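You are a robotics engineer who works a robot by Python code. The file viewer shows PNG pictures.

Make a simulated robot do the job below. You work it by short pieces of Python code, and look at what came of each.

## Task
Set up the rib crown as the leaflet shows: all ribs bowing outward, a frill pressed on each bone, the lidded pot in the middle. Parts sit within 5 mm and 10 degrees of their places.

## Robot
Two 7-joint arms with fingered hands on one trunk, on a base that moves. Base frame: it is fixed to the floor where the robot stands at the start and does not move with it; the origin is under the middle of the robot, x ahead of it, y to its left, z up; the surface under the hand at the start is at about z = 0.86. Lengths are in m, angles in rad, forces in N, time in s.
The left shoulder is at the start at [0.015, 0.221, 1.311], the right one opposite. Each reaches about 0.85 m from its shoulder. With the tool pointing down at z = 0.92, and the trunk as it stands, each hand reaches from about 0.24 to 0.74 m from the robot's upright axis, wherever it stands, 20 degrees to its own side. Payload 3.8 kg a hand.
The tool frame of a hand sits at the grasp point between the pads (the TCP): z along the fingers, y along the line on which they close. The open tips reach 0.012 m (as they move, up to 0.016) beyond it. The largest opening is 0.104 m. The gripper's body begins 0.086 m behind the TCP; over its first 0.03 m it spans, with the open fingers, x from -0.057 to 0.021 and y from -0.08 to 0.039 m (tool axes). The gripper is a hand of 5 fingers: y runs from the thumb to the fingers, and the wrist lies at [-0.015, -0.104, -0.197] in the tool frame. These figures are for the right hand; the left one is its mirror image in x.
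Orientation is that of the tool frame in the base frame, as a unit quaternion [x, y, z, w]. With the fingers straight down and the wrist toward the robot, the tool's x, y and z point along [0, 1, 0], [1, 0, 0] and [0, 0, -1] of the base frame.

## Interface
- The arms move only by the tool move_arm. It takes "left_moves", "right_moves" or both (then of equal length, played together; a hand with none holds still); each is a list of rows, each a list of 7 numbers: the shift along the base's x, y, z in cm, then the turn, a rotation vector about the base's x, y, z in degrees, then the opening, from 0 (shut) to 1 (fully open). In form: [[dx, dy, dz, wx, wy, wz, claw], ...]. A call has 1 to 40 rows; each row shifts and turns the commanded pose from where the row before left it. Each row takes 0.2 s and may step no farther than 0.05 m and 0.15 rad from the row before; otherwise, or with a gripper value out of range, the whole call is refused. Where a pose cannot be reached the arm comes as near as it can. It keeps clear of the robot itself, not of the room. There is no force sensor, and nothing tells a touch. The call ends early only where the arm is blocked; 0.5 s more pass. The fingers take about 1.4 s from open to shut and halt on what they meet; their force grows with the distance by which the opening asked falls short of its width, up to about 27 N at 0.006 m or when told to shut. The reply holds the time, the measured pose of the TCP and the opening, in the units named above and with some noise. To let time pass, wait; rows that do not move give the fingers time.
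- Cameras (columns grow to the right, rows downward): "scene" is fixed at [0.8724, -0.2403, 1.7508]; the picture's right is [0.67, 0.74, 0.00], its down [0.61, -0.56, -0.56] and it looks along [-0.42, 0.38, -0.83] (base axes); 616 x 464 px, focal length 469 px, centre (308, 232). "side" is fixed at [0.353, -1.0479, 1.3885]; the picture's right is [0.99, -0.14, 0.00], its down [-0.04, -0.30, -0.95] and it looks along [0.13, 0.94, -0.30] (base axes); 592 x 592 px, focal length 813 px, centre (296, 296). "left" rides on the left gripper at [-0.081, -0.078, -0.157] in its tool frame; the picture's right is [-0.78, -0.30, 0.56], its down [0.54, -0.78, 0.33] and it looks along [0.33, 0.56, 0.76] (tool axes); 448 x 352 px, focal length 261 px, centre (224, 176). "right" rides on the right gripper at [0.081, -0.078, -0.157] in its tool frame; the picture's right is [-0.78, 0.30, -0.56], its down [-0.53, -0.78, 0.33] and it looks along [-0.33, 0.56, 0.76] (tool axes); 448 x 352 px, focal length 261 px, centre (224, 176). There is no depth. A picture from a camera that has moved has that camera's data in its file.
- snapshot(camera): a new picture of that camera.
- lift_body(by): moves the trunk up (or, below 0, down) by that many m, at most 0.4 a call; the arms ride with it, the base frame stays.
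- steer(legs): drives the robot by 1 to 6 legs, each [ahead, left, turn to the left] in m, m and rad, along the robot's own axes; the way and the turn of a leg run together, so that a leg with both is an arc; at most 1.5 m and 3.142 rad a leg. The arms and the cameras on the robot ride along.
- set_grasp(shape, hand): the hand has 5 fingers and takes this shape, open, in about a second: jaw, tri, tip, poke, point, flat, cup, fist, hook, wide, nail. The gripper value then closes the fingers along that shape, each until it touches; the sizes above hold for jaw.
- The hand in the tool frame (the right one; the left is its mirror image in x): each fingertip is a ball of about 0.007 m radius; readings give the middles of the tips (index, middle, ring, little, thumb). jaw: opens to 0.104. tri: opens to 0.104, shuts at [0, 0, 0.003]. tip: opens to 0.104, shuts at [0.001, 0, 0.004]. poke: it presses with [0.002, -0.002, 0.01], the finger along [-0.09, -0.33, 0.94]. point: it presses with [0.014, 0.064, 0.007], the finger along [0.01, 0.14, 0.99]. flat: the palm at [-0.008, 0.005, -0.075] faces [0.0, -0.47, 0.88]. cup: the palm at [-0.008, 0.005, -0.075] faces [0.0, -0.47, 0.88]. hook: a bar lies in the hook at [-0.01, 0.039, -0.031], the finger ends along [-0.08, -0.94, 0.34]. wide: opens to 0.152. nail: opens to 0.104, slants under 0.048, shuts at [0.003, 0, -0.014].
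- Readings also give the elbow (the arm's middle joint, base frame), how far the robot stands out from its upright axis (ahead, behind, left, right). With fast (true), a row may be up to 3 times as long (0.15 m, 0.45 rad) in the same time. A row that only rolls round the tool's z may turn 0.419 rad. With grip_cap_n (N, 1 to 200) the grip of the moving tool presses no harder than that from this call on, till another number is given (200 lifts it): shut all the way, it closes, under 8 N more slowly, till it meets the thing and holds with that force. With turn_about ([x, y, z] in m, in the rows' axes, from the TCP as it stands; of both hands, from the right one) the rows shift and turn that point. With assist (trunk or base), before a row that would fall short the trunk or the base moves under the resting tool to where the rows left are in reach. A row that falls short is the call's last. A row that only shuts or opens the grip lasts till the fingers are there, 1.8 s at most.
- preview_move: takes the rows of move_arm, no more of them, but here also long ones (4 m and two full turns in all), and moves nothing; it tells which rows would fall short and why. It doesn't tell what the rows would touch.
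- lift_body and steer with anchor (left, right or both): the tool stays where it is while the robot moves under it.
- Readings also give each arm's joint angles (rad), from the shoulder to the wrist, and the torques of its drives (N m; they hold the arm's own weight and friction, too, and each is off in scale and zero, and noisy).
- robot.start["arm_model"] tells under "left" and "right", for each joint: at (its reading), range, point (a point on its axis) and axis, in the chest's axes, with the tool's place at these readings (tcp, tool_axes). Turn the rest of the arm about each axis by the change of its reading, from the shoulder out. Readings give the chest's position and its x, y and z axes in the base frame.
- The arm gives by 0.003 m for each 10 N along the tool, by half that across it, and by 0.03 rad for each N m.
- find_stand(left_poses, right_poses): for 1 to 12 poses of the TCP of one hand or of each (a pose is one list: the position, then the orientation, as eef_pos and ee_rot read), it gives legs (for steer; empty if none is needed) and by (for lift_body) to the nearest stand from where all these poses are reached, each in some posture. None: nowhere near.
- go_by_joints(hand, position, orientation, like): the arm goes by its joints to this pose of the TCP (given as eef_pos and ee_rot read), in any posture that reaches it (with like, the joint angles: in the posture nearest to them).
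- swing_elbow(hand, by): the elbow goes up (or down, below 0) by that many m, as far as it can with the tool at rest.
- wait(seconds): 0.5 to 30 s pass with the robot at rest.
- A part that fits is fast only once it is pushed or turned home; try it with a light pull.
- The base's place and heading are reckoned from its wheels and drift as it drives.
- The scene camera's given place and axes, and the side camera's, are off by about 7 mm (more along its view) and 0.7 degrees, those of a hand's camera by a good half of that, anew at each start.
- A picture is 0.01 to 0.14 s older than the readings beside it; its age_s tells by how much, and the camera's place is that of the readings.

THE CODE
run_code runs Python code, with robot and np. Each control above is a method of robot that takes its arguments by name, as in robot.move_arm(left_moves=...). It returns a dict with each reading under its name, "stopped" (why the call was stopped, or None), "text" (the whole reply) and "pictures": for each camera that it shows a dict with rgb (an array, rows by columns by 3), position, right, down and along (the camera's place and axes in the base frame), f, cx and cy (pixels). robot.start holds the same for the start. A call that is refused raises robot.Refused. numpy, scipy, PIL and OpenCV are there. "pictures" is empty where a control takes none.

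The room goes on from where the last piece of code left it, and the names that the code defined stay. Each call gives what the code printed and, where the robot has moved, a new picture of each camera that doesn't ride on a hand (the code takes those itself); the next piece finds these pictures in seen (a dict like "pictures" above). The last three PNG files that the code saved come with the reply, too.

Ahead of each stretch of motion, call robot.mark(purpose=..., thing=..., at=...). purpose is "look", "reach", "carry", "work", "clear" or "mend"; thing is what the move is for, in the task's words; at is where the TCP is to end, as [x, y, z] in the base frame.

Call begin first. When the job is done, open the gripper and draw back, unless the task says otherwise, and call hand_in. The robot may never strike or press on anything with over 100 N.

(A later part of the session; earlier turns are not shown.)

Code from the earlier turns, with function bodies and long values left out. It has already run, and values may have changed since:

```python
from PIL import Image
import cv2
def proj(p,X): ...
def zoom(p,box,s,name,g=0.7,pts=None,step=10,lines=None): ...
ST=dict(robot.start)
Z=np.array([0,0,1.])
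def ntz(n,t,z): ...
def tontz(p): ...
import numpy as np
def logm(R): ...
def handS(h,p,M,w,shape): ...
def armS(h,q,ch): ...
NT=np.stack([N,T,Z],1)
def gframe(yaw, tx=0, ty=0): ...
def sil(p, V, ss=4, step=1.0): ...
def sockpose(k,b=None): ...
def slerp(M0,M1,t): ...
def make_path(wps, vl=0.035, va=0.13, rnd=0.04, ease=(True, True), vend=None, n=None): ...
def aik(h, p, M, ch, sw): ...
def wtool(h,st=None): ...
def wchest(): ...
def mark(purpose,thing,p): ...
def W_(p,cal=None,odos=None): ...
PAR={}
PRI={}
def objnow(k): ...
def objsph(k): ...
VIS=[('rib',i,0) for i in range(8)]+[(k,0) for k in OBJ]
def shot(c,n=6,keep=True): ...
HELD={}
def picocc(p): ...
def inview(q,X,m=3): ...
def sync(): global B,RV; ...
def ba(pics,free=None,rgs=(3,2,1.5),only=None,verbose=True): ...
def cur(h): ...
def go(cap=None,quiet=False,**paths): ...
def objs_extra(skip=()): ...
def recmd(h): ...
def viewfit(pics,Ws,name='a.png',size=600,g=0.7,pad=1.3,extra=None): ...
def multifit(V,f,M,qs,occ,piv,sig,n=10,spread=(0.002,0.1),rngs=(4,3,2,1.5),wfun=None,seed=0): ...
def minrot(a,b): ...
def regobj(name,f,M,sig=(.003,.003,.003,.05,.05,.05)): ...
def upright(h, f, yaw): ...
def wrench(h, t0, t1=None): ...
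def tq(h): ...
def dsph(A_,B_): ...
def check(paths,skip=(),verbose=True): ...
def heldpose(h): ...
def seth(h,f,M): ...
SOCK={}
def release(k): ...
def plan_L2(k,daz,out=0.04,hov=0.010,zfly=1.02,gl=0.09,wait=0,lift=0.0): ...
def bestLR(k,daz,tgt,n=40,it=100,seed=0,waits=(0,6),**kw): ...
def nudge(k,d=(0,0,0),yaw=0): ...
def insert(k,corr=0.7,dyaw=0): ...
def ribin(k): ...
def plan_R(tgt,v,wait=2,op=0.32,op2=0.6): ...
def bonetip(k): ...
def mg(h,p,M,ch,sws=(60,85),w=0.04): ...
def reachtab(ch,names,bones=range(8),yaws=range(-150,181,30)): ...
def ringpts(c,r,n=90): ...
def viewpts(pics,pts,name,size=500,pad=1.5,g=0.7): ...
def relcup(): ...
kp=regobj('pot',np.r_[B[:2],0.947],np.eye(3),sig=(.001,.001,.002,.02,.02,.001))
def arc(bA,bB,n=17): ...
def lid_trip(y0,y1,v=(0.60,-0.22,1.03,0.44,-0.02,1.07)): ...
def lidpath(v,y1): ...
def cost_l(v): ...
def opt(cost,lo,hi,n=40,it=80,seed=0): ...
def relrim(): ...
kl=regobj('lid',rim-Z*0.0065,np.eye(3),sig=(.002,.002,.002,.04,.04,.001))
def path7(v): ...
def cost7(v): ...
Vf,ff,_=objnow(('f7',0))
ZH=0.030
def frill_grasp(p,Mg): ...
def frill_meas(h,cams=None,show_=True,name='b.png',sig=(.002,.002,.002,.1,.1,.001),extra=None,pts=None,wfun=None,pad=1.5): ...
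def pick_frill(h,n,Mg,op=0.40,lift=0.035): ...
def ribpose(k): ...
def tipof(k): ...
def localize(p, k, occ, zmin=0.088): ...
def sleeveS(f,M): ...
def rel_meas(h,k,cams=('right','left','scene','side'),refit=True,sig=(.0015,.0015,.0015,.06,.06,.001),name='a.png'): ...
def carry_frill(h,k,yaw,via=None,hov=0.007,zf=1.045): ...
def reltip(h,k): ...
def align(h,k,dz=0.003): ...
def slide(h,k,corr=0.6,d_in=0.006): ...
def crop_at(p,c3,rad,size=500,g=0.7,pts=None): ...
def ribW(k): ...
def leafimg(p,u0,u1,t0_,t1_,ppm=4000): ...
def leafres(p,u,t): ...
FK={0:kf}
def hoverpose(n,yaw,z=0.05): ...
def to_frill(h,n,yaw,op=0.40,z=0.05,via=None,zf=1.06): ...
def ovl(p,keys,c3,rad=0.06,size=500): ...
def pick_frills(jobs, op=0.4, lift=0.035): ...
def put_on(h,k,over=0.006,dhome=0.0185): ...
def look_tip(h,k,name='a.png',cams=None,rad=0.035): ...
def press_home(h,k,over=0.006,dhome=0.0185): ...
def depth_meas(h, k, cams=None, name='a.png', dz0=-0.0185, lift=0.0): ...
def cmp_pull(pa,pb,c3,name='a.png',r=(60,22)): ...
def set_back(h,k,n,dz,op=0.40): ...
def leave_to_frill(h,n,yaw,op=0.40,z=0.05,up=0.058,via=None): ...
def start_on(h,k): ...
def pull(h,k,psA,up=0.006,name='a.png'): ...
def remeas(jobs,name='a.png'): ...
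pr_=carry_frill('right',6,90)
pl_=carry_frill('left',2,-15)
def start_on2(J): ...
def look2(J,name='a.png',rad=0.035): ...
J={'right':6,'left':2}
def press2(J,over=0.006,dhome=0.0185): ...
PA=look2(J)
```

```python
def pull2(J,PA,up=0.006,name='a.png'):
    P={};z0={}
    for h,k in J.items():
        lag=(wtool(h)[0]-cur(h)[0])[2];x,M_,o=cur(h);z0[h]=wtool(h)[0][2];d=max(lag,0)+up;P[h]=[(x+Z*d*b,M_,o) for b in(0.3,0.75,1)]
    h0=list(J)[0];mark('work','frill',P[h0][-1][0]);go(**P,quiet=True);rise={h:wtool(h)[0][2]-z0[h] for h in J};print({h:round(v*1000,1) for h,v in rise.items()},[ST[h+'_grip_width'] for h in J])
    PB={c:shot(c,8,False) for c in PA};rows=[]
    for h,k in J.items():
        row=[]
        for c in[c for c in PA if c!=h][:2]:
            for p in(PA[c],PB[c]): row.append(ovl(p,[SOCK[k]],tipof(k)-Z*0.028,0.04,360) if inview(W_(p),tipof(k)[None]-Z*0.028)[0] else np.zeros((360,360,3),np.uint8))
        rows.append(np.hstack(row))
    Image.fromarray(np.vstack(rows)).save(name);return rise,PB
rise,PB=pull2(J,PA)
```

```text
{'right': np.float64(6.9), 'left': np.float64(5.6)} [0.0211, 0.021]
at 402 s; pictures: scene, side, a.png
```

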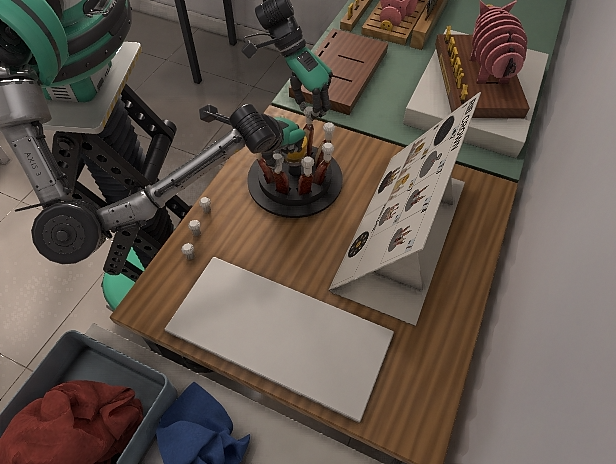

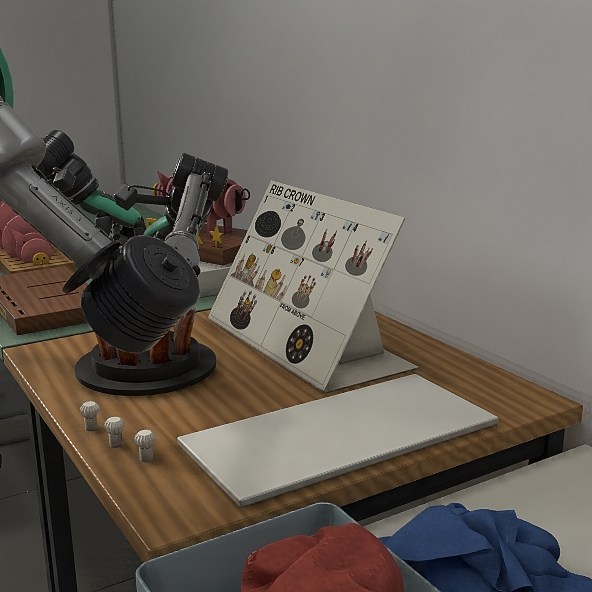

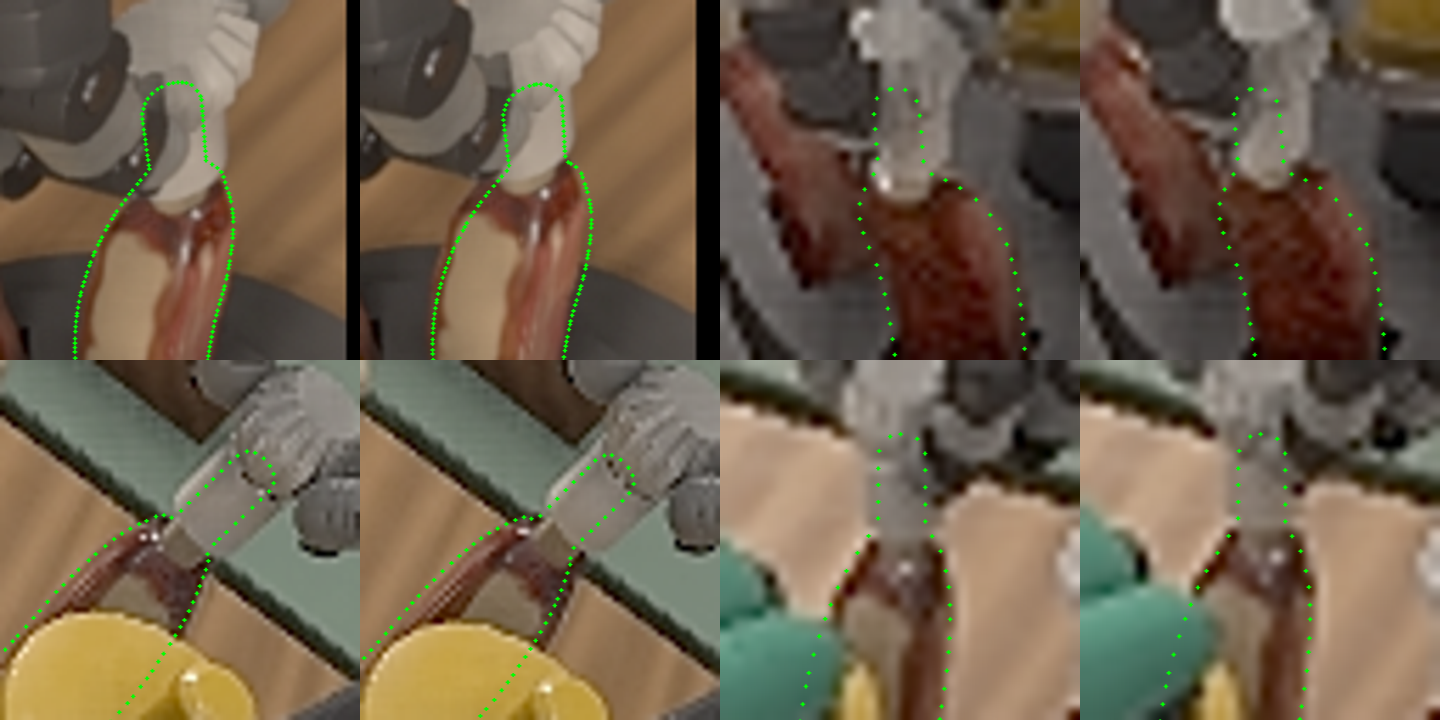

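```python
def set_back2(J,names,rise,op=0.40):
    P={}
    for h,k in J.items():
        x,M_,o=cur(h);d=rise[h]-0.0007;P[h]=[(x-Z*d*b,M_,o) for b in(0.3,0.75,1)]
    h0=list(J)[0];mark('work','frill',P[h0][-1][0]);go(**P,quiet=True)
    mark('clear','frill',P[h0][-1][0]+Z*0.05);go(**{h:[(*cur(h)[:2],op)] for h in J},quiet=True)
    for h,k in J.items():
        HELD.pop(h);FK[k]=regobj(names[h],tipof(k)-Z*0.018,ribpose(k)[1],sig=(.002,.002,.004,.06,.06,.001));VIS.append(FK[k]);recmd(h)
set_back2(J,{'right':'f3','left':'f6'},rise)
def campose(h,x,M):
    s=-1 if h=='left' else 1;p=x+M@np.array([s*0.081,-0.078,-0.157]);r=np.array([-0.78,s*0.30,-s*0.56]);d=np.array([-s*0.535,-0.78,0.33]);a=np.array([-s*0.33,0.56,0.76])
    return dict(position=p,right=M@r,down=M@d,along=M@a,f=261,cx=224,cy=176)
for n_,t_,z_,y in((0.40,0.33,1.06,-45),(0.36,0.33,1.06,-45),(0.36,0.34,1.07,-60),(0.34,0.35,1.07,-60),(0.36,0.35,1.06,-30),(0.33,0.36,1.07,-75)):
    q=campose('left',ntz(n_,t_,z_),gframe(y));print((n_,t_,z_,y),[np.round(proj(q,tipof(k)[None]+Z*0.01)[0]).astype(int).tolist() for k in(3,4,5)],round(float(mg('left',ntz(n_,t_,z_),gframe(y),wchest(),sws=(95,))),2))
for y in(115,125,135):
    pr_=leave_to_frill('right','f0',y);print(y,check({'right':pr_},skip=[FK[6]]))
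    Mg=gframe(y);c=frill_grasp(objnow(('f0',0))[1],Mg);print(objs_extra([('f0',0)])(handS('right',c,Mg,0.042,'tri'),0),mg('right',c,Mg,wchest(),sws=(50,)))
```

```text
(0.4, 0.33, 1.06, -45) [[437, 86], [506, 8], [472, -47]] 0.69
(0.36, 0.33, 1.06, -45) [[375, 88], [432, 20], [410, -31]] 0.67
(0.36, 0.34, 1.07, -60) [[332, 77], [362, 18], [333, -13]] 0.77
(0.34, 0.35, 1.07, -60) [[311, 75], [339, 19], [315, -11]] 0.78
(0.36, 0.35, 1.06, -30) [[437, 87], [536, 16], [529, -57]] 0.59
(0.33, 0.36, 1.07, -75) [[262, 81], [275, 33], [249, 16]] 0.68
right 11 {'parts': (0.025, 0), 'jm': (0.171, 6)} [-0.08  1.   -0.51  2.26  1.28 -1.13 -0.97] 63
  hands apart min 0.083 at 1
115 True
{'parts': 0.01757648874303474, 'plate': 0.09139361531316298} 0.38923485199894836
right 11 {'parts': (0.025, 0), 'jm': (0.222, 6)} [ 0.01  0.96 -0.57  2.2   1.34 -1.24 -1.12] 62
  hands apart min 0.082 at 1
125 True
{'parts': 0.019875896876927833, 'plate': 0.09202630981177568} 0.4378481915499983
right 12 {'parts': (0.025, 0), 'jm': (0.272, 7)} [ 0.1   0.92 -0.62  2.15  1.38 -1.36 -1.26] 60
  hands apart min 0.083 at 1
135 True
{'parts': 0.02340056049649425, 'plate': 0.094191456799234} 0.4855541513633943
at 404 s; pictures: scene, side
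```

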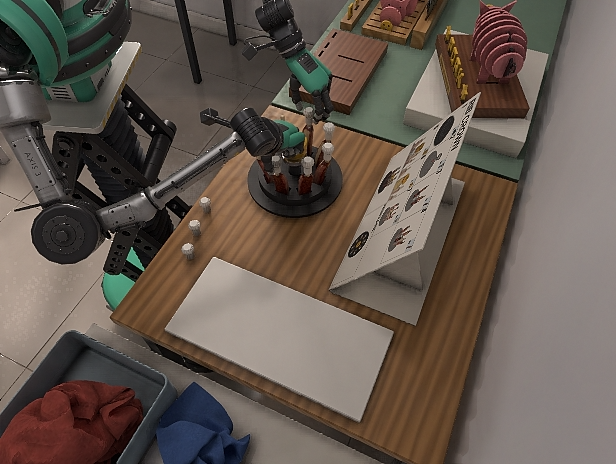

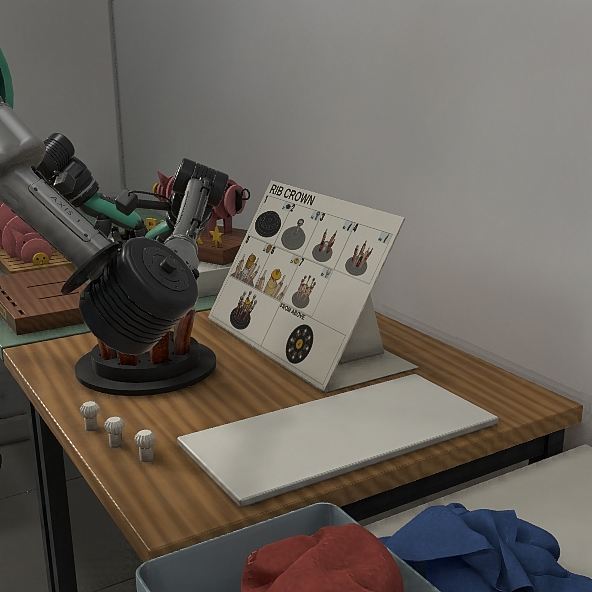

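```python
pw,Mw=ntz(0.345,0.335,1.10),gframe(-62)
q=campose('left',pw,Mw);print([np.round(proj(q,tipof(k)[None]+Z*0.01)[0]).astype(int).tolist() for k in(3,4,5)])
x,M_,o=cur('left');pl_=make_path([(x,M_,o),(x+Z*0.06,M_,o),(pw,Mw,o)],vl=0.04,va=0.135,rnd=0.022)
pr_=leave_to_frill('right','f0',130)
print(check({'right':pr_,'left':pl_},skip=[FK[6],FK[2]]))
for h,p,k in(('right',pr_,6),('left',pl_,2)): S=objsph(FK[k]);print([round(dsph(handS(h,a,M,o*.104,'tri'),S),3) for a,M,o in p])
ch=wchest()
for k in(3,4,5):
    out=[]
    for y in(90,100,110,120,130):
        Mg=gframe(y);c=frill_grasp(tipof(k)-Z*0.022,Mg);hs=handS('right',c,Mg,0.042,'tri')
        nb=np.vstack([objsph(FK[j]) for j in FK]+[np.c_[tipof(j)+Z*0.012,0.0135][None] if False else np.r_[tipof(j)+Z*0.008,0.014][None] for j in range(3,k)])
        out.append((y,round(float(mg('right',c,Mg,ch,sws=(50,))),2),round(dsph(hs,nb),3),round(objs_extra([SOCK[k]])(hs,0)['parts'],3),round(dsph(hs,handS('left',pw,Mw,0.042,'tri')),3)))
    print(k,out)
```

```text
[[319, 102], [343, 50], [318, 20]]
right 12 {'parts': (0.024, 0), 'jm': (0.248, 7)} [ 0.06  0.94 -0.59  2.18  1.37 -1.3  -1.19] 61
left 11 {'parts': (0.015, 0), 'jm': (0.533, 2), '-dq': (-0.32, 5)} [ 1.57  0.97 -1.7   1.56  2.11 -1.03 -1.02] 95
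  hands apart min 0.088 at 0
True
[0.008, 0.022, 0.034, 0.037, 0.056, 0.081, 0.091, 0.095, 0.106, 0.105, 0.103, 0.102]
[0.007, 0.021, 0.039, 0.041, 0.047, 0.056, 0.069, 0.083, 0.094, 0.101, 0.103]
3 [(90, 0.69, 0.017, 0.017, 0.077), (100, 0.76, 0.018, 0.018, 0.074), (110, 0.76, 0.021, 0.021, 0.067), (120, 0.69, 0.024, 0.02, 0.062), (130, 0.61, 0.025, 0.019, 0.059)]
4 [(90, 0.45, 0.013, 0.026, 0.139), (100, 0.51, 0.016, 0.027, 0.134), (110, 0.58, 0.02, 0.026, 0.129), (120, 0.65, 0.024, 0.026, 0.124), (130, 0.58, 0.025, 0.028, 0.122)]
5 [(90, 0.39, 0.014, 0.026, 0.188), (100, 0.46, 0.014, 0.025, 0.187), (110, 0.53, 0.014, 0.027, 0.182), (120, 0.59, 0.012, 0.023, 0.176), (130, 0.5, 0.012, 0.019, 0.172)]
at 404 s; pictures: scene, side
```

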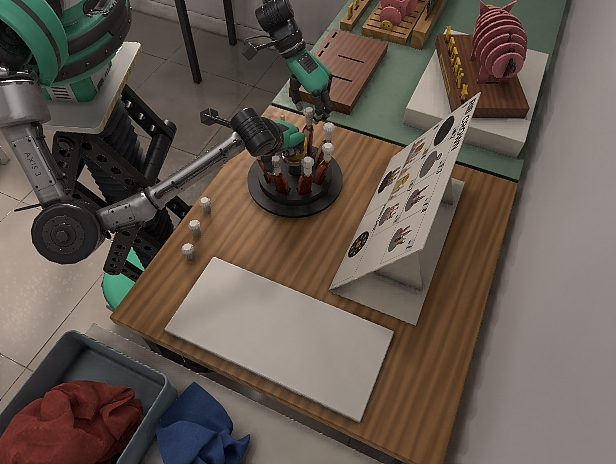

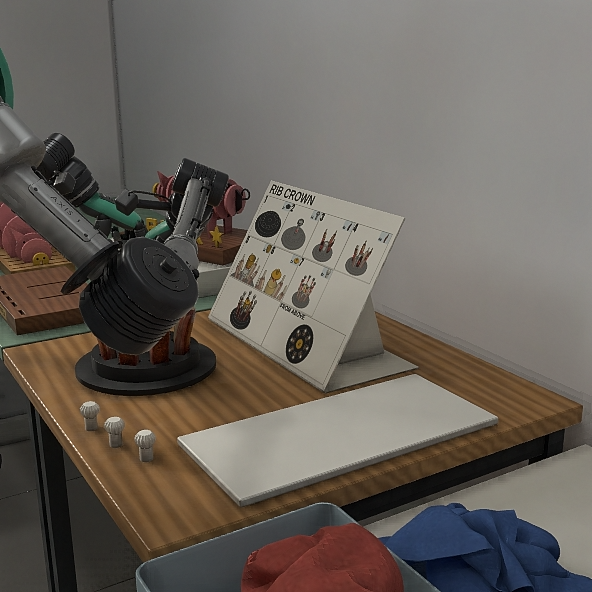

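```python
pw,Mw=ntz(0.345,0.355,1.105),gframe(-62)
x,M_,o=cur('left');pl_=make_path([(x,M_,o),(x+Z*0.06,M_,o),(pw,Mw,o)],vl=0.04,va=0.125,rnd=0.022)
assert check({'right':pr_,'left':pl_},skip=[FK[6],FK[2]],verbose=False)
mark('reach','frill',pr_[-1][0]);go(right=pr_,left=pl_)
remeas({'right':'f0'})
ps=[shot(c,8,False) for c in('scene','side','left','right')]
keys=[SOCK[k] for k in range(8)]+list(FK.values());obs,sg=ba(ps,free=keys,only=keys)
def report():
    for k in range(8):
        f_,M_=ribpose(k);c,Ms=sockpose(k);s='%d foot %s turn %s tip %s'%(k,np.round(Ms.T@(f_-c)*1000,1),np.round(np.degrees(logm(Ms.T@M_)),1),np.round(tontz(tipof(k)),4))
        if k in FK: _,f,M=objnow(FK[k]);s+=' frill rel %s z %.4f tilt %.1f'%(np.round((f-tipof(k))@NT*1000,1),f[2],np.degrees(np.arccos(M[2,2])))
        print(s)
report()
viewfit(ps[:3],[ribW(k) for k in range(8)]+[(lambda V,f,M:f+V@M.T)(*objnow(j)) for j in FK.values()],'b.png',size=600,pad=1.1)
```

```text
right t 407.2 ntz [ 0.2103 -0.046   0.9451] w 0.0407 q [ 0.06  0.96 -0.59  2.18  1.39 -1.3  -1.2 ] sw 62 chest z 1.3444
   err mm [ 1.4 -2.5  0.2] deg [0.32 0.16 0.25]
left t 407.2 ntz [0.3427 0.3548 1.1075] w 0.0428 q [ 1.55  0.99 -1.65  1.52  2.11 -1.09 -1.04] sw 93 chest z 1.3444
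   err mm [-2.3 -0.2  2.5] deg [-0.   -0.    0.25]
right 407.2 63 med 0.83 | scene 407.2 20 med 0.34 | side 407.2 52 med 0.22 | 
('f0', 0) [-0.7 -0.4  0. ] [0.1 0.2]
scene 407.2 331 med 0.25 | side 407.2 79 med 0.22 | left 407.2 523 med 0.47 | 
0 foot [ -0.4   1.5 -25.2] turn [-2.2 -0.1 -1.5] tip [0.4427 0.1349 1.002 ] frill rel [ -0.2  -7.7 -20.3] z 0.9818 tilt 0.7
1 foot [  1.9   1.2 -28.2] turn [ 1.3  0.1 -6.7] tip [0.4223 0.187  0.999 ] frill rel [ -2.8   0.6 -17. ] z 0.9820 tilt 1.4
2 foot [  2.7  -0.3 -26.9] turn [-2.   0.6 -0.8] tip [0.3539 0.2172 1.0001] frill rel [  3.   -2.5 -18. ] z 0.9820 tilt 0.7
3 foot [  0.4  -0.1 -26.2] turn [ 1.2 -0.7  0.7] tip [0.3006 0.189  1.0013]
4 foot [  0.3  -0.3 -28. ] turn [-1.2 -0.7  0.4] tip [0.2749 0.1251 0.9995]
5 foot [ -0.2  -0.1 -28. ] turn [-0.2 -0.8 -0.3] tip [0.3004 0.069  0.9995]
6 foot [ -0.1  -1.4 -31.9] turn [ 0.1 -1.4  1.6] tip [0.3579 0.0466 0.9958] frill rel [  0.2  -2.9 -14.8] z 0.9810 tilt 2.3
7 foot [  1.    0.8 -26.7] turn [-0.7 -0.8 -0.3] tip [0.4199 0.0709 1.0008] frill rel [  0.4   0.6 -18.7] z 0.9822 tilt 1.2
at 407 s; pictures: scene, side, a.png, b.png
```

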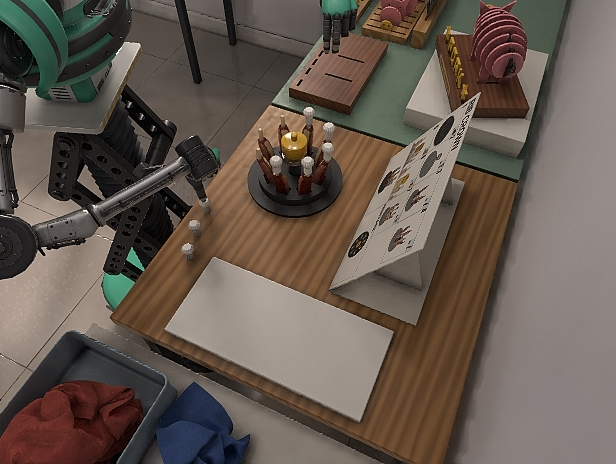

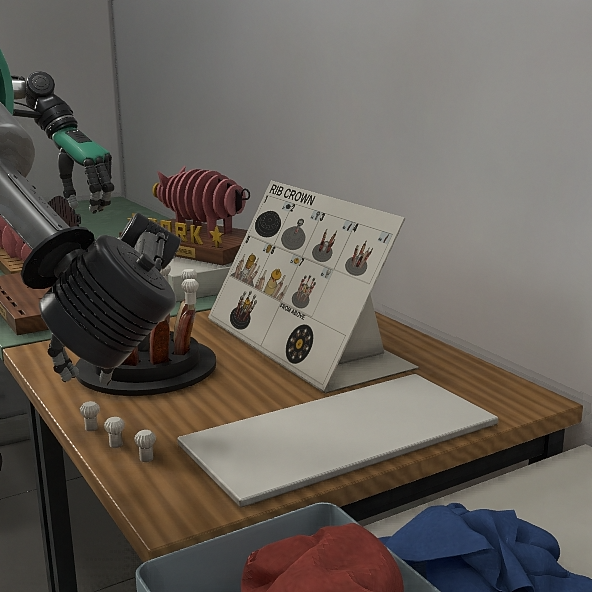

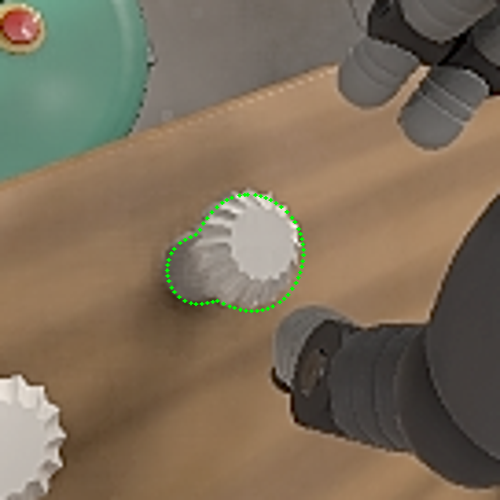

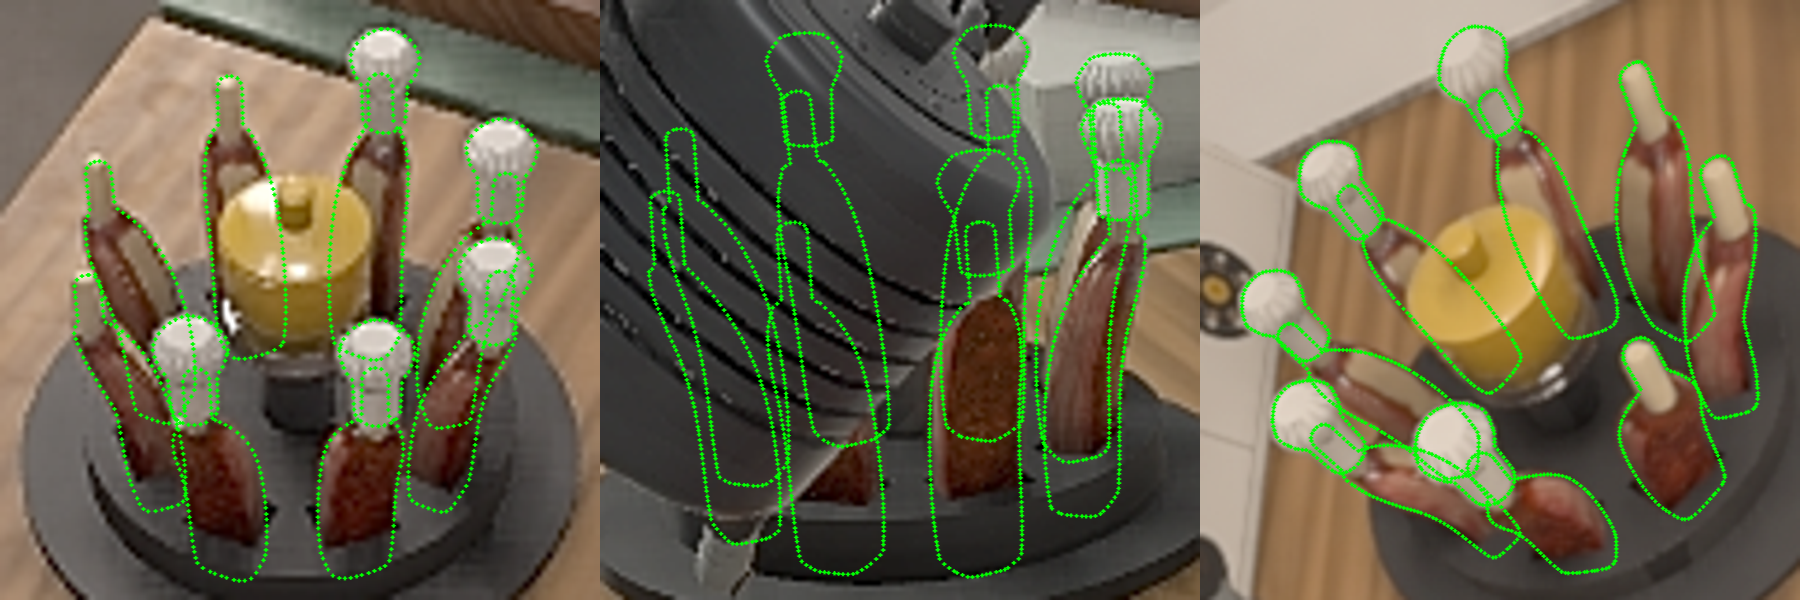

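```python
p=shot('right',8,False);b=tontz(objnow(('f0',0))[1]);ba([p],free=[('f0',0)],only=[('f0',0)]);print(np.round((tontz(objnow(('f0',0))[1])-b)*1000,1))
for k in(3,4,5): PAR[SOCK[k]][2]+=1.0012-tipof(k)[2]
for k in(0,1,2,6,7): PAR[SOCK[k]]=PRI[SOCK[k]][0].copy()
Mg=gframe(130);c=frill_grasp(objnow(('f0',0))[1],Mg)
assert check({'right':make_path([cur('right'),(c+Z*0.02,Mg,0.4),(c,Mg,0.4)],vl=0.022,rnd=0.008)},skip=[('f0',0)])
pick_frills({'right':('f0',Mg)})
_=frill_meas('right',name='b.png',sig=(.002,.002,.002,.15,.15,.001))
recmd('right');pr_=carry_frill('right',3,110);print(check({'right':pr_},skip=[SOCK[3]]))
```

```text
right 407.2 66 med 0.21 | 
[-1.2 -0.7  0. ]
right 5 {'table': (0.025, 4), 'parts': (0.02, 4), 'jm': (0.348, 0)} [ 0.03  0.9  -0.65  2.06  1.32 -1.24 -1.29] 60
  hands apart min 0.336 at 0
right head in tool [ 0.3 -0.9  4. ]
0.0229 [[0.0088, 0.0184, 0.0033], [-0.0101, 0.018, 0.0026], [-0.0255, -0.0068, -0.0602], [-0.0359, -0.0076, -0.0656], [0.0002, -0.0133, 0.0006]]
0.0214 [[0.0085, 0.0159, 0.004], [-0.0087, 0.0179, 0.0026], [-0.0246, -0.0046, -0.0667], [-0.037, -0.0055, -0.0702], [-0.0001, -0.0151, 0.0023]]
in right origin [-0.8 -5.5 33.2] axis [ 0.043  0.276 -0.96 ] [('right', 52, 0.11), ('scene', 11, 0.55), ('side', 39, 0.07)] [0.3 0.4 0.4] [1.  0.9 0.1] [0.63, 0.63, 0.63, 0.63, 0.63]
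right 12 {'parts': (0.039, 11), 'jm': (0.228, 2)} [ 0.56  0.35 -0.7   1.71  1.33 -1.27 -0.8 ] 36
  held clear [0.044 0.089 0.059 0.036 0.052 0.04 ]
  hands apart min 0.098 at 9
True
at 411 s; pictures: scene, side, b.png
```

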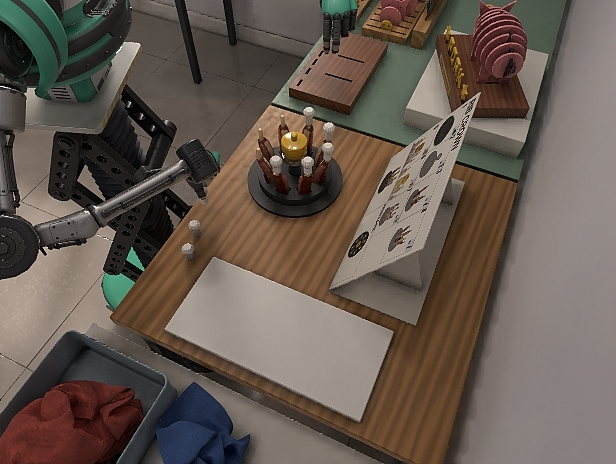

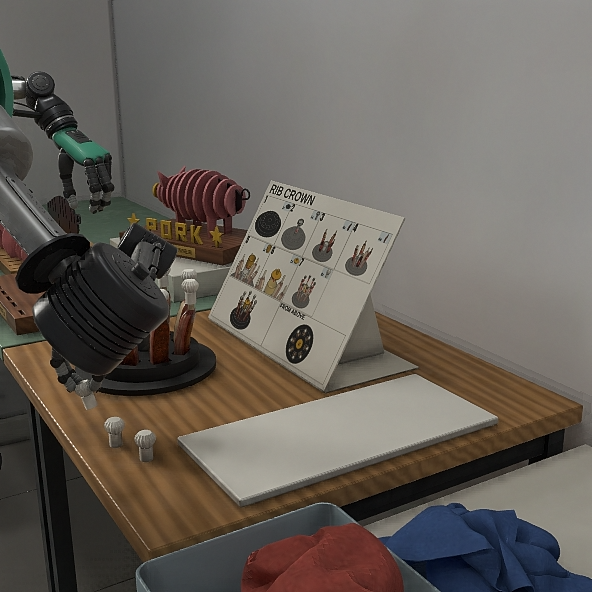

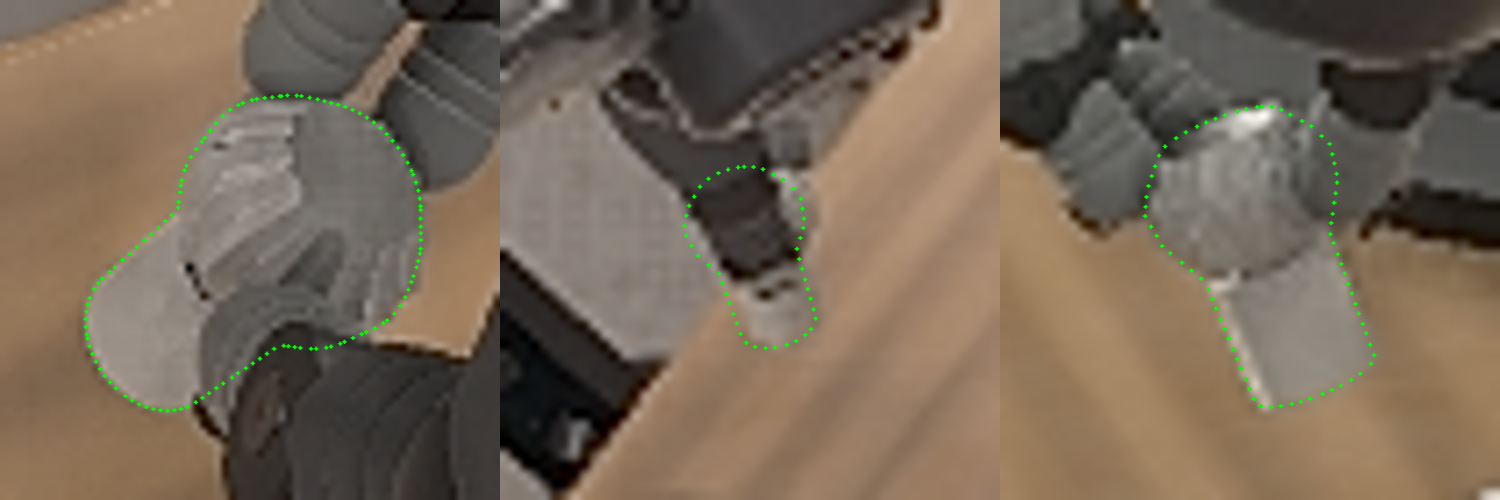

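```python
def room(h,k,ys):
    ch=wchest();ex=objs_extra([SOCK[k]])
    for y in ys:
        p,M=upright(h,tipof(k)-Z*0.024,y);hs=handS(h,p,M,0.042,'tri');Q=aik(h,p,M,ch,40)
        print(y,'mg',round(float(mg(h,p,M,ch,sws=(40,))),2),'parts',round(ex(hs,0)['parts'],3),'arm',round(ex(armS(h,Q[0],ch),0)['parts'],3) if Q else None)
room('right',3,(90,100,110,120,130))
```

```text
90 mg 0.64 parts 0.023 arm 0.103
100 mg 0.74 parts 0.02 arm 0.099
110 mg 0.79 parts 0.017 arm 0.094
120 mg 0.7 parts 0.013 arm 0.087
130 mg 0.57 parts 0.011 arm 0.087
at 411 s; pictures: none, as the robot has not moved
```

```python
mark('carry','frill',pr_[-1][0]);go(right=pr_)
rel_meas('right',3)
```

```text
right t 414.1 ntz [0.3019 0.1869 1.0403] w 0.0198 q [ 0.56  0.35 -0.7   1.71  1.33 -1.26 -0.8 ] sw 37 chest z 1.3449
   err mm [-0.7  1.3 -1.4] deg [-0.07 -0.   -0.43]
tip moved [-2.2  0.3 -0.3]
[('right', [0.1, -0.0], 104), ('left', [-2.2, -0.4], 48)]
[('right', 43, 0.13), ('left', 29, 0.2)] [0.6 0.8 0.3] [0.5, 0.48, 0.48, 0.47, 0.47] in hand [-0.9 -3.3 39.3]
frill foot rel tip [0.1 4.4 0.7] axis [0.021 0.014 1.   ] bone axis [0.011 0.007 1.   ]
at 414 s; pictures: scene, side, a.png
```

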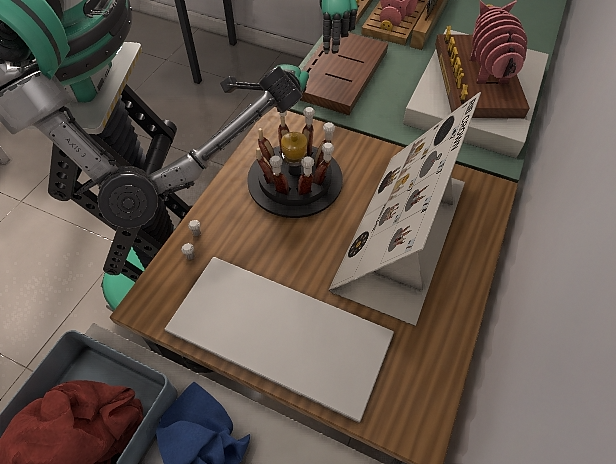

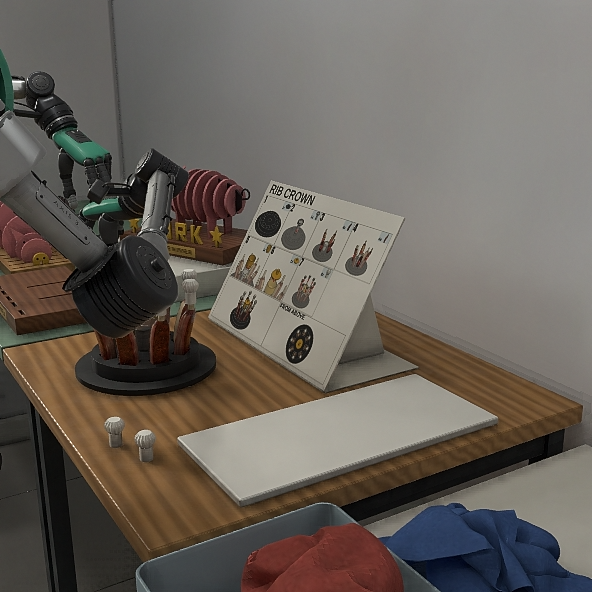

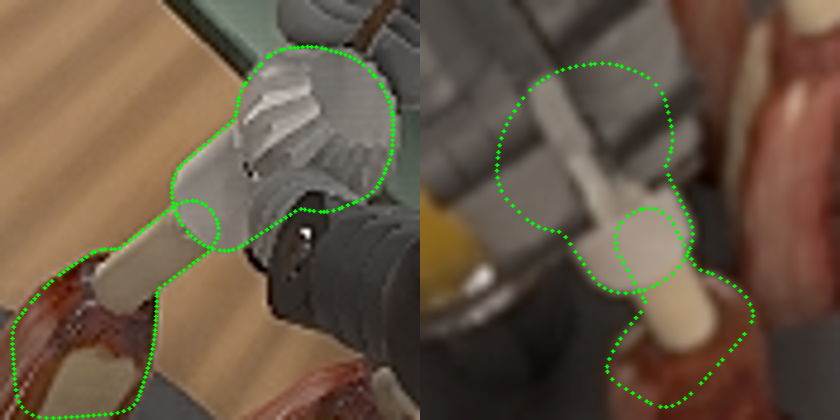

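```python
Hn=HELD['right'];ax=np.array([0.043,0.276,-0.96]);ax/=np.linalg.norm(ax)
Ho=('frill',np.array([-0.8,-5.5,33.2])/1000,minrot(Hn[2][:,2],ax)@Hn[2])
print('new axis',Hn[2][:,2],ST['right_fingertips'])
pp=[shot(c,8,False) for c in('right','left','scene')];x,Mt=wtool('right');rows=[]
for H in(Ho,Hn):
    Wd=x+(H[1]+Vf@H[2].T)@Mt.T;rows.append(np.hstack([ovl(p,[Wd,SOCK[3]],tipof(3)+Z*0.012,0.032,480) for p in pp]))
Image.fromarray(np.vstack(rows)).save('a.png')
```

```text
new axis [ 0.0194  0.2806 -0.9596] [[0.0085, 0.0159, 0.004], [-0.009, 0.0167, 0.004], [-0.0246, -0.0046, -0.0667], [-0.037, -0.0055, -0.0702], [0.0001, -0.0159, 0.0017]]
at 414 s; pictures: a.png
```

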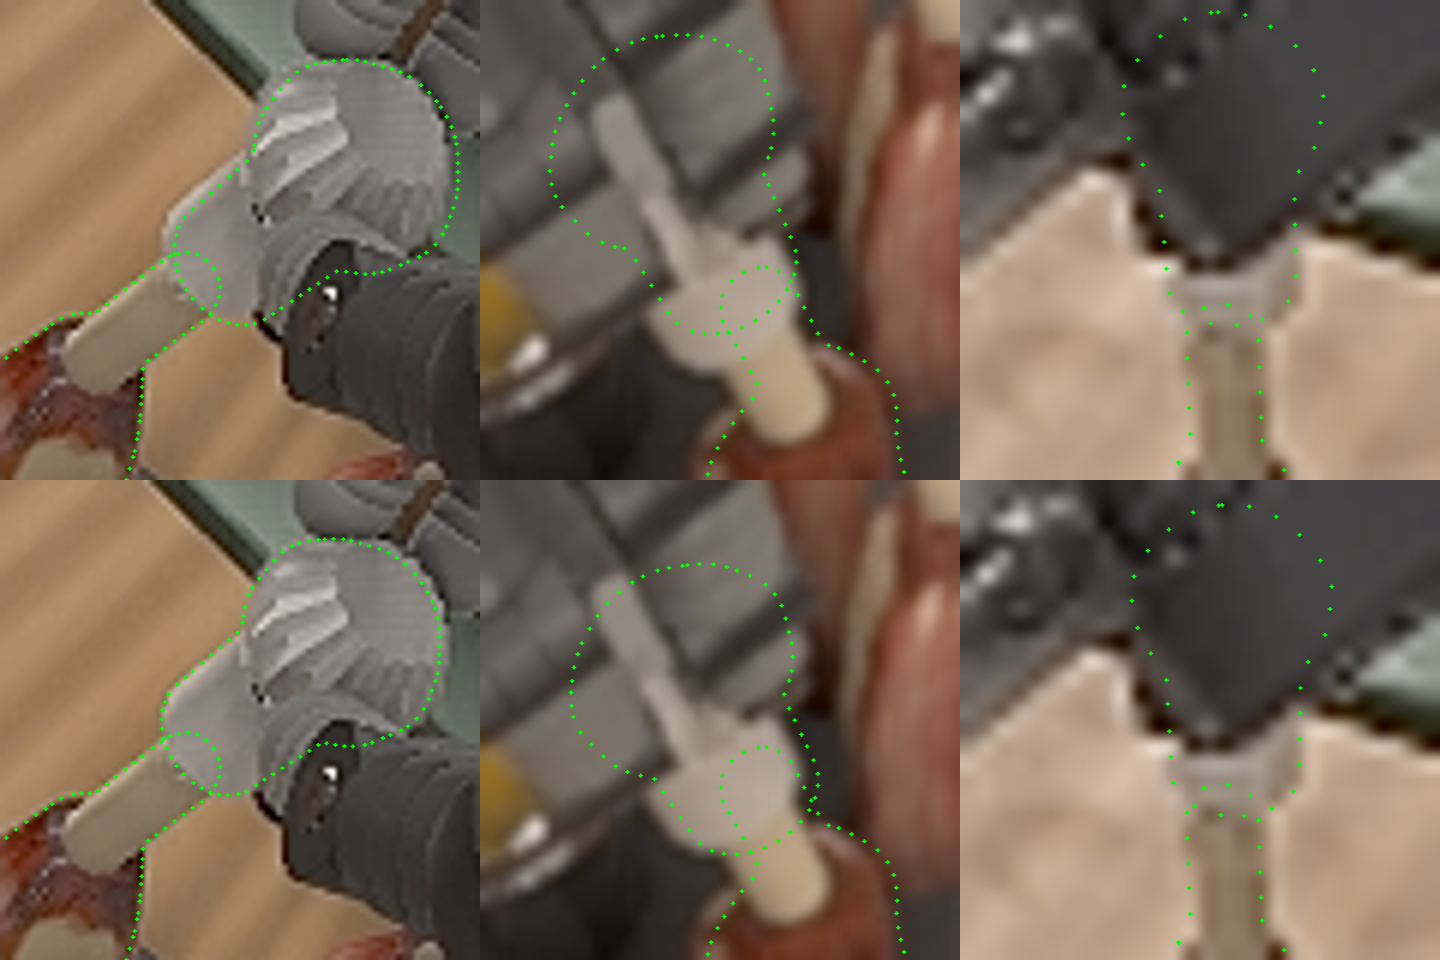

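```python
Image.fromarray(np.hstack([cv2.resize(p['rgb'].astype(np.uint8),None,fx=1.7,fy=1.7,interpolation=cv2.INTER_CUBIC) for p in pp[:2]])).save('a.png')
```

```text
at 414 s; pictures: a.png
```

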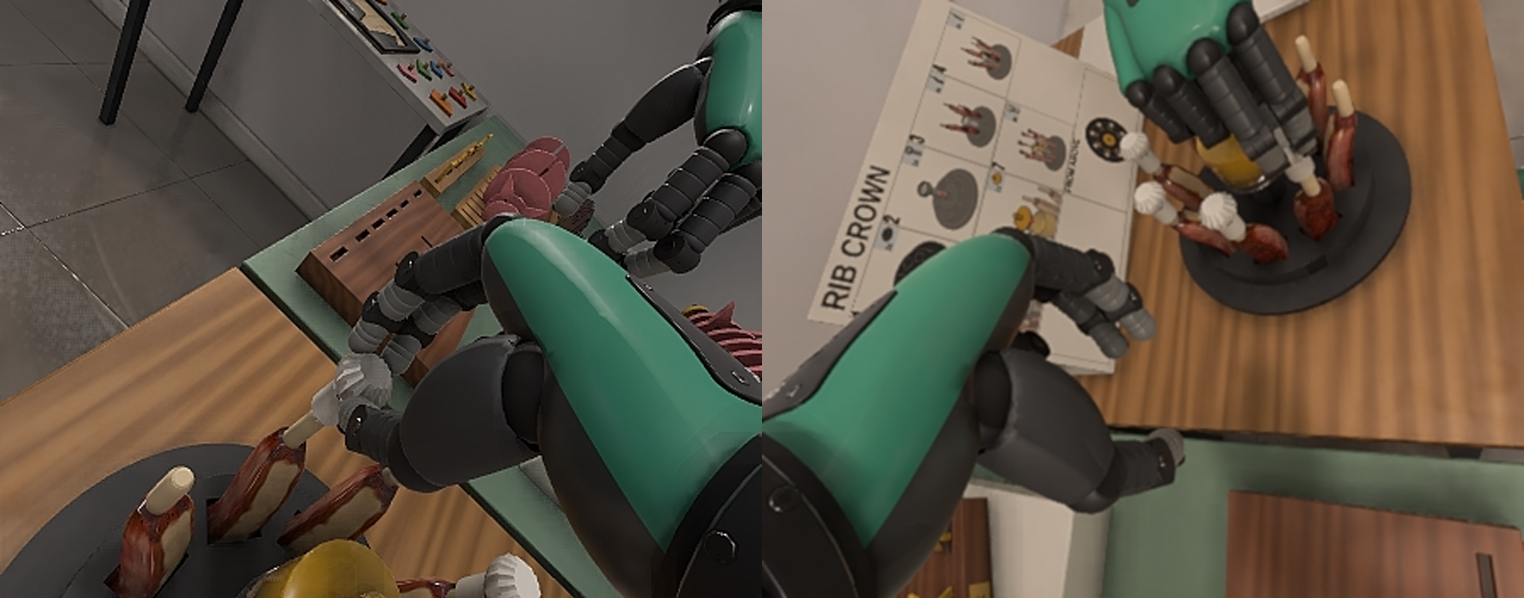

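```python
print(PRI[('cal','left')],PAR[('cal','left')])
def reg_meas(h,k,H,cams=('right','left','scene'),name='a.png',bare=(3,4,5),sig=(.0012,.0012,.0015,.05,.05,.001)):
    HELD[h]=H;pp=[shot(c,8,False) for c in cams];ck=[('cal',c) for c in cams if c in('left','right')];sv={j:(PAR[j].copy(),PRI[j]) for j in ck};q0=W_(pp[cams.index(h)])
    for j in ck: PRI[j]=(PAR[j].copy(),CALSIG)
    ribs=[SOCK[j] for j in bare if j not in FK]
    for j in ribs: PRI[j]=(PRI[j][0],np.array([.001,.001,.0012,.02,.02,.03]))
    only=ribs+list(FK.values())+[kp,kl,'plate']
    obs,sg=ba(pp,free=ck+ribs,only=only,rgs=(4,3,2,1.5));qs=[W_(p) for p in pp]
    for j in ck: print(j,np.round((PAR[j]-sv[j][0])*1000,1));PAR[j],PRI[j]=sv[j]
    sync();q1=qs[cams.index(h)];A=lambda q:np.c_[q['right'],q['down'],q['along']];Rc=A(q1)@A(q0).T
    f,M=heldpose(h);f1=q1['position']+Rc@(f-q0['position']);M1=Rc@M;print('hand moved by',np.round((f1-f)@NT*1000,1),'prior rel tip',np.round((f1-tipof(k))@NT*1000,1))
    oc=np.vstack([picocc({**pp[0],'held':{}})]+[objsph(j) for j in VIS])
    f2,M2,st_,s_,sc_=multifit(Vf,f1,M1,qs,oc,[0,0,ZH],sig,8,(0.001,0.03),(3,2,1.5))
    print(st_,sc_,'rel tip',np.round((f2-tipof(k))@NT*1000,1),'axis',np.round(M2[:,2]@NT,3),'tip',np.round(tontz(tipof(k)),4))
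    ims=[]
    for p,q in zip(pp,qs):
        pts=[]
        for Wd in(f2+Vf@M2.T,ribW(k)): idx,_=sil(q,Wd,step=1.2);pts.append(Wd.reshape(-1,3)[idx])
        c3=tipof(k)+Z*0.008;c=proj(q,c3[None])[0];r=int(max(14,0.036*q['f']/((c3-q['position'])@q['along'])));box=(int(c[0])-r,int(c[1])-r,int(c[0])+r,int(c[1])+r)
        ims.append(cv2.resize(zoom(q,box,480/(2*r),None,0.7,pts=np.vstack(pts),step=0),(480,480)))
    Image.fromarray(np.hstack(ims)).save(name);return f2,M2,f1,M1
```

```text
(array([0., 0., 0., 0., 0., 0.]), array([0.003 , 0.003 , 0.0048, 0.0052, 0.0052, 0.0052])) [ 0.0009 -0.0015 -0.0056 -0.0026  0.0009  0.0069]
at 414 s; pictures: none, as the robot has not moved
```

```python
CALSIG=np.array([.0015,.0015,.0015,.005,.005,.005])
f2,M2,f1,M1=reg_meas('right',3,Ho)
```

```text
right 414.1 290 med 0.23 | left 414.1 464 med 0.40 | scene 414.1 458 med 0.17 | 
('cal', 'right') [ 1.1  0.9  1.4 -1.6 -2.5 -0.1]
('cal', 'left') [-0.2  1.8 -1.   6.6  2.7 -5.6]
hand moved by [ 1.3  0.7 -1.1] prior rel tip [1.6 3.  3.5]
[('right', 47, 0.14), ('left', 26, 0.19), ('scene', 0, 0)] [0.52, 0.52, 0.52, 0.52, 0.51] rel tip [0.  4.4 1.2] axis [0.012 0.027 1.   ] tip [0.2997 0.1879 1.0022]
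at 414 s; pictures: a.png
```

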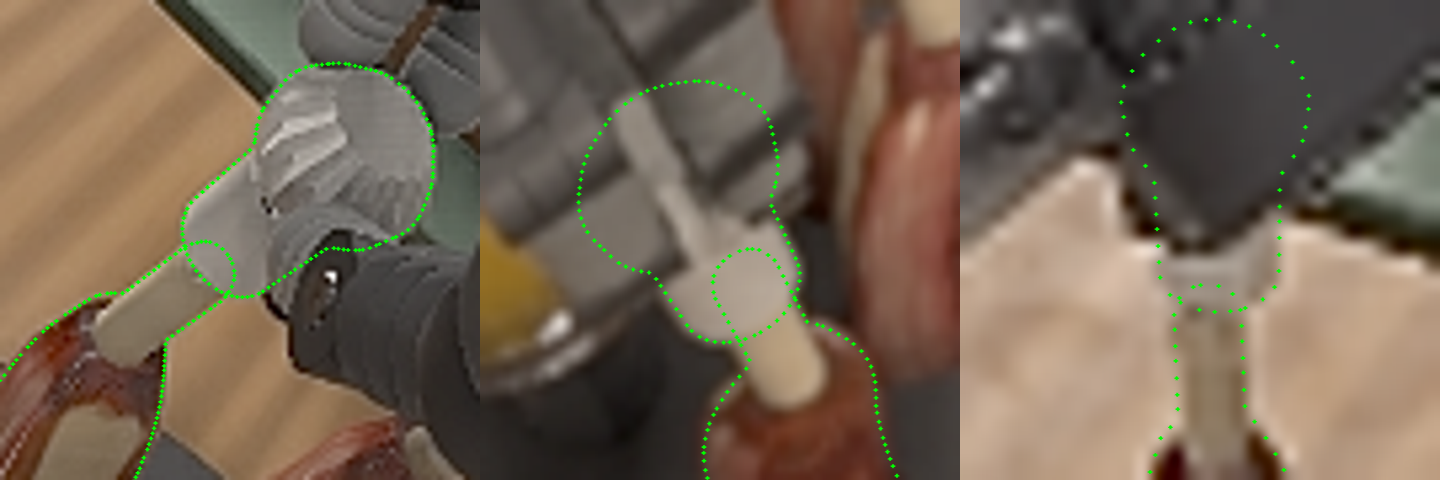

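```python
seth('right',tipof(3)+NT@np.array([0.2,4.1,1.5])/1000,M2);print(np.round(HELD['right'][1]*1000,1))
J={'right':3}
start_on2(J);_=look2(J)
```

```text
[-1.5 -4.7 36.6]
right lined up [ 1.7 -2.2  4.5]
Traceback (most recent call last):
  File "code225", line 3, in <module>
    start_on2(J);_=look2(J)
    ~~~~~~~~~^^^
  File "code212", line 8, in start_on2
    e=reltip(h,k)/1000;print(h,'lined up',e*1000);x,M_,o=cur(h);sh=-(NT[:,:2]@e[:2])*0.6;T0[h]=tq(h);d=e[2]+0.006;assert np.hypot(*e[:2])<0.0025
                                                                                                                         ^^^^^^^^^^^^^^^^^^^^^^^
AssertionError
at 415 s; pictures: scene, side
```

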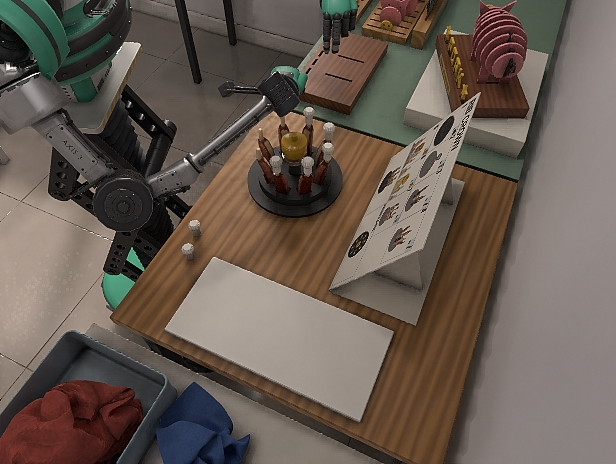

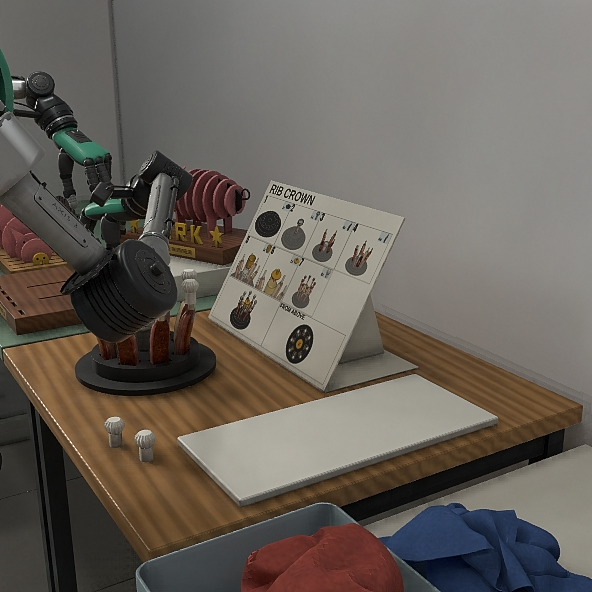

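```python
f2,M2,f1,M1=reg_meas('right',3,HELD['right'])
```

```text
right 415.1 304 med 0.28 | left 415.1 478 med 0.35 | scene 415.1 445 med 0.18 | 
('cal', 'right') [ 0.4  0.6  2.3 -1.9 -2.1  1.4]
('cal', 'left') [ 0.1  1.7 -1.1  6.4  2.1 -6.2]
hand moved by [ 0.7  1.3 -1.8] prior rel tip [ 2.3 -0.1  2.1]
[('right', 49, 0.08), ('left', 31, 0.31), ('scene', 0, 0)] [0.57, 0.57, 0.57, 0.56, 0.56] rel tip [ 0.5 -0.1  3.3] axis [ 0.029 -0.013  0.999] tip [0.2997 0.1872 1.0028]
at 415 s; pictures: a.png
```

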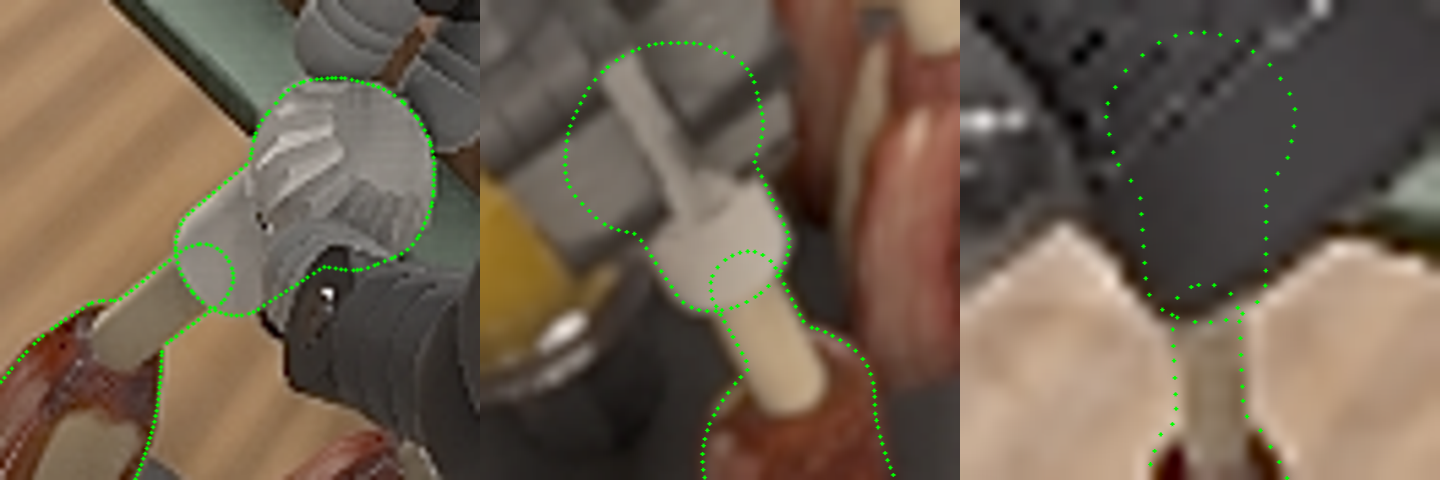

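```python
seth('right',f2,M2);t0,w=slide('right',3);_=look2(J)
```

```text
[-0.6  0.3 -7.1] (array([-3.4, -3.8,  0.1]), array([ 0.66, -0.58, -0.85])) [[0.0076, 0.0168, 0.0041], [-0.009, 0.0167, 0.004], [-0.0246, -0.0046, -0.0667], [-0.037, -0.0055, -0.0702], [0.0008, -0.0161, 0.0016]]
at 416 s; pictures: scene, side, a.png
```

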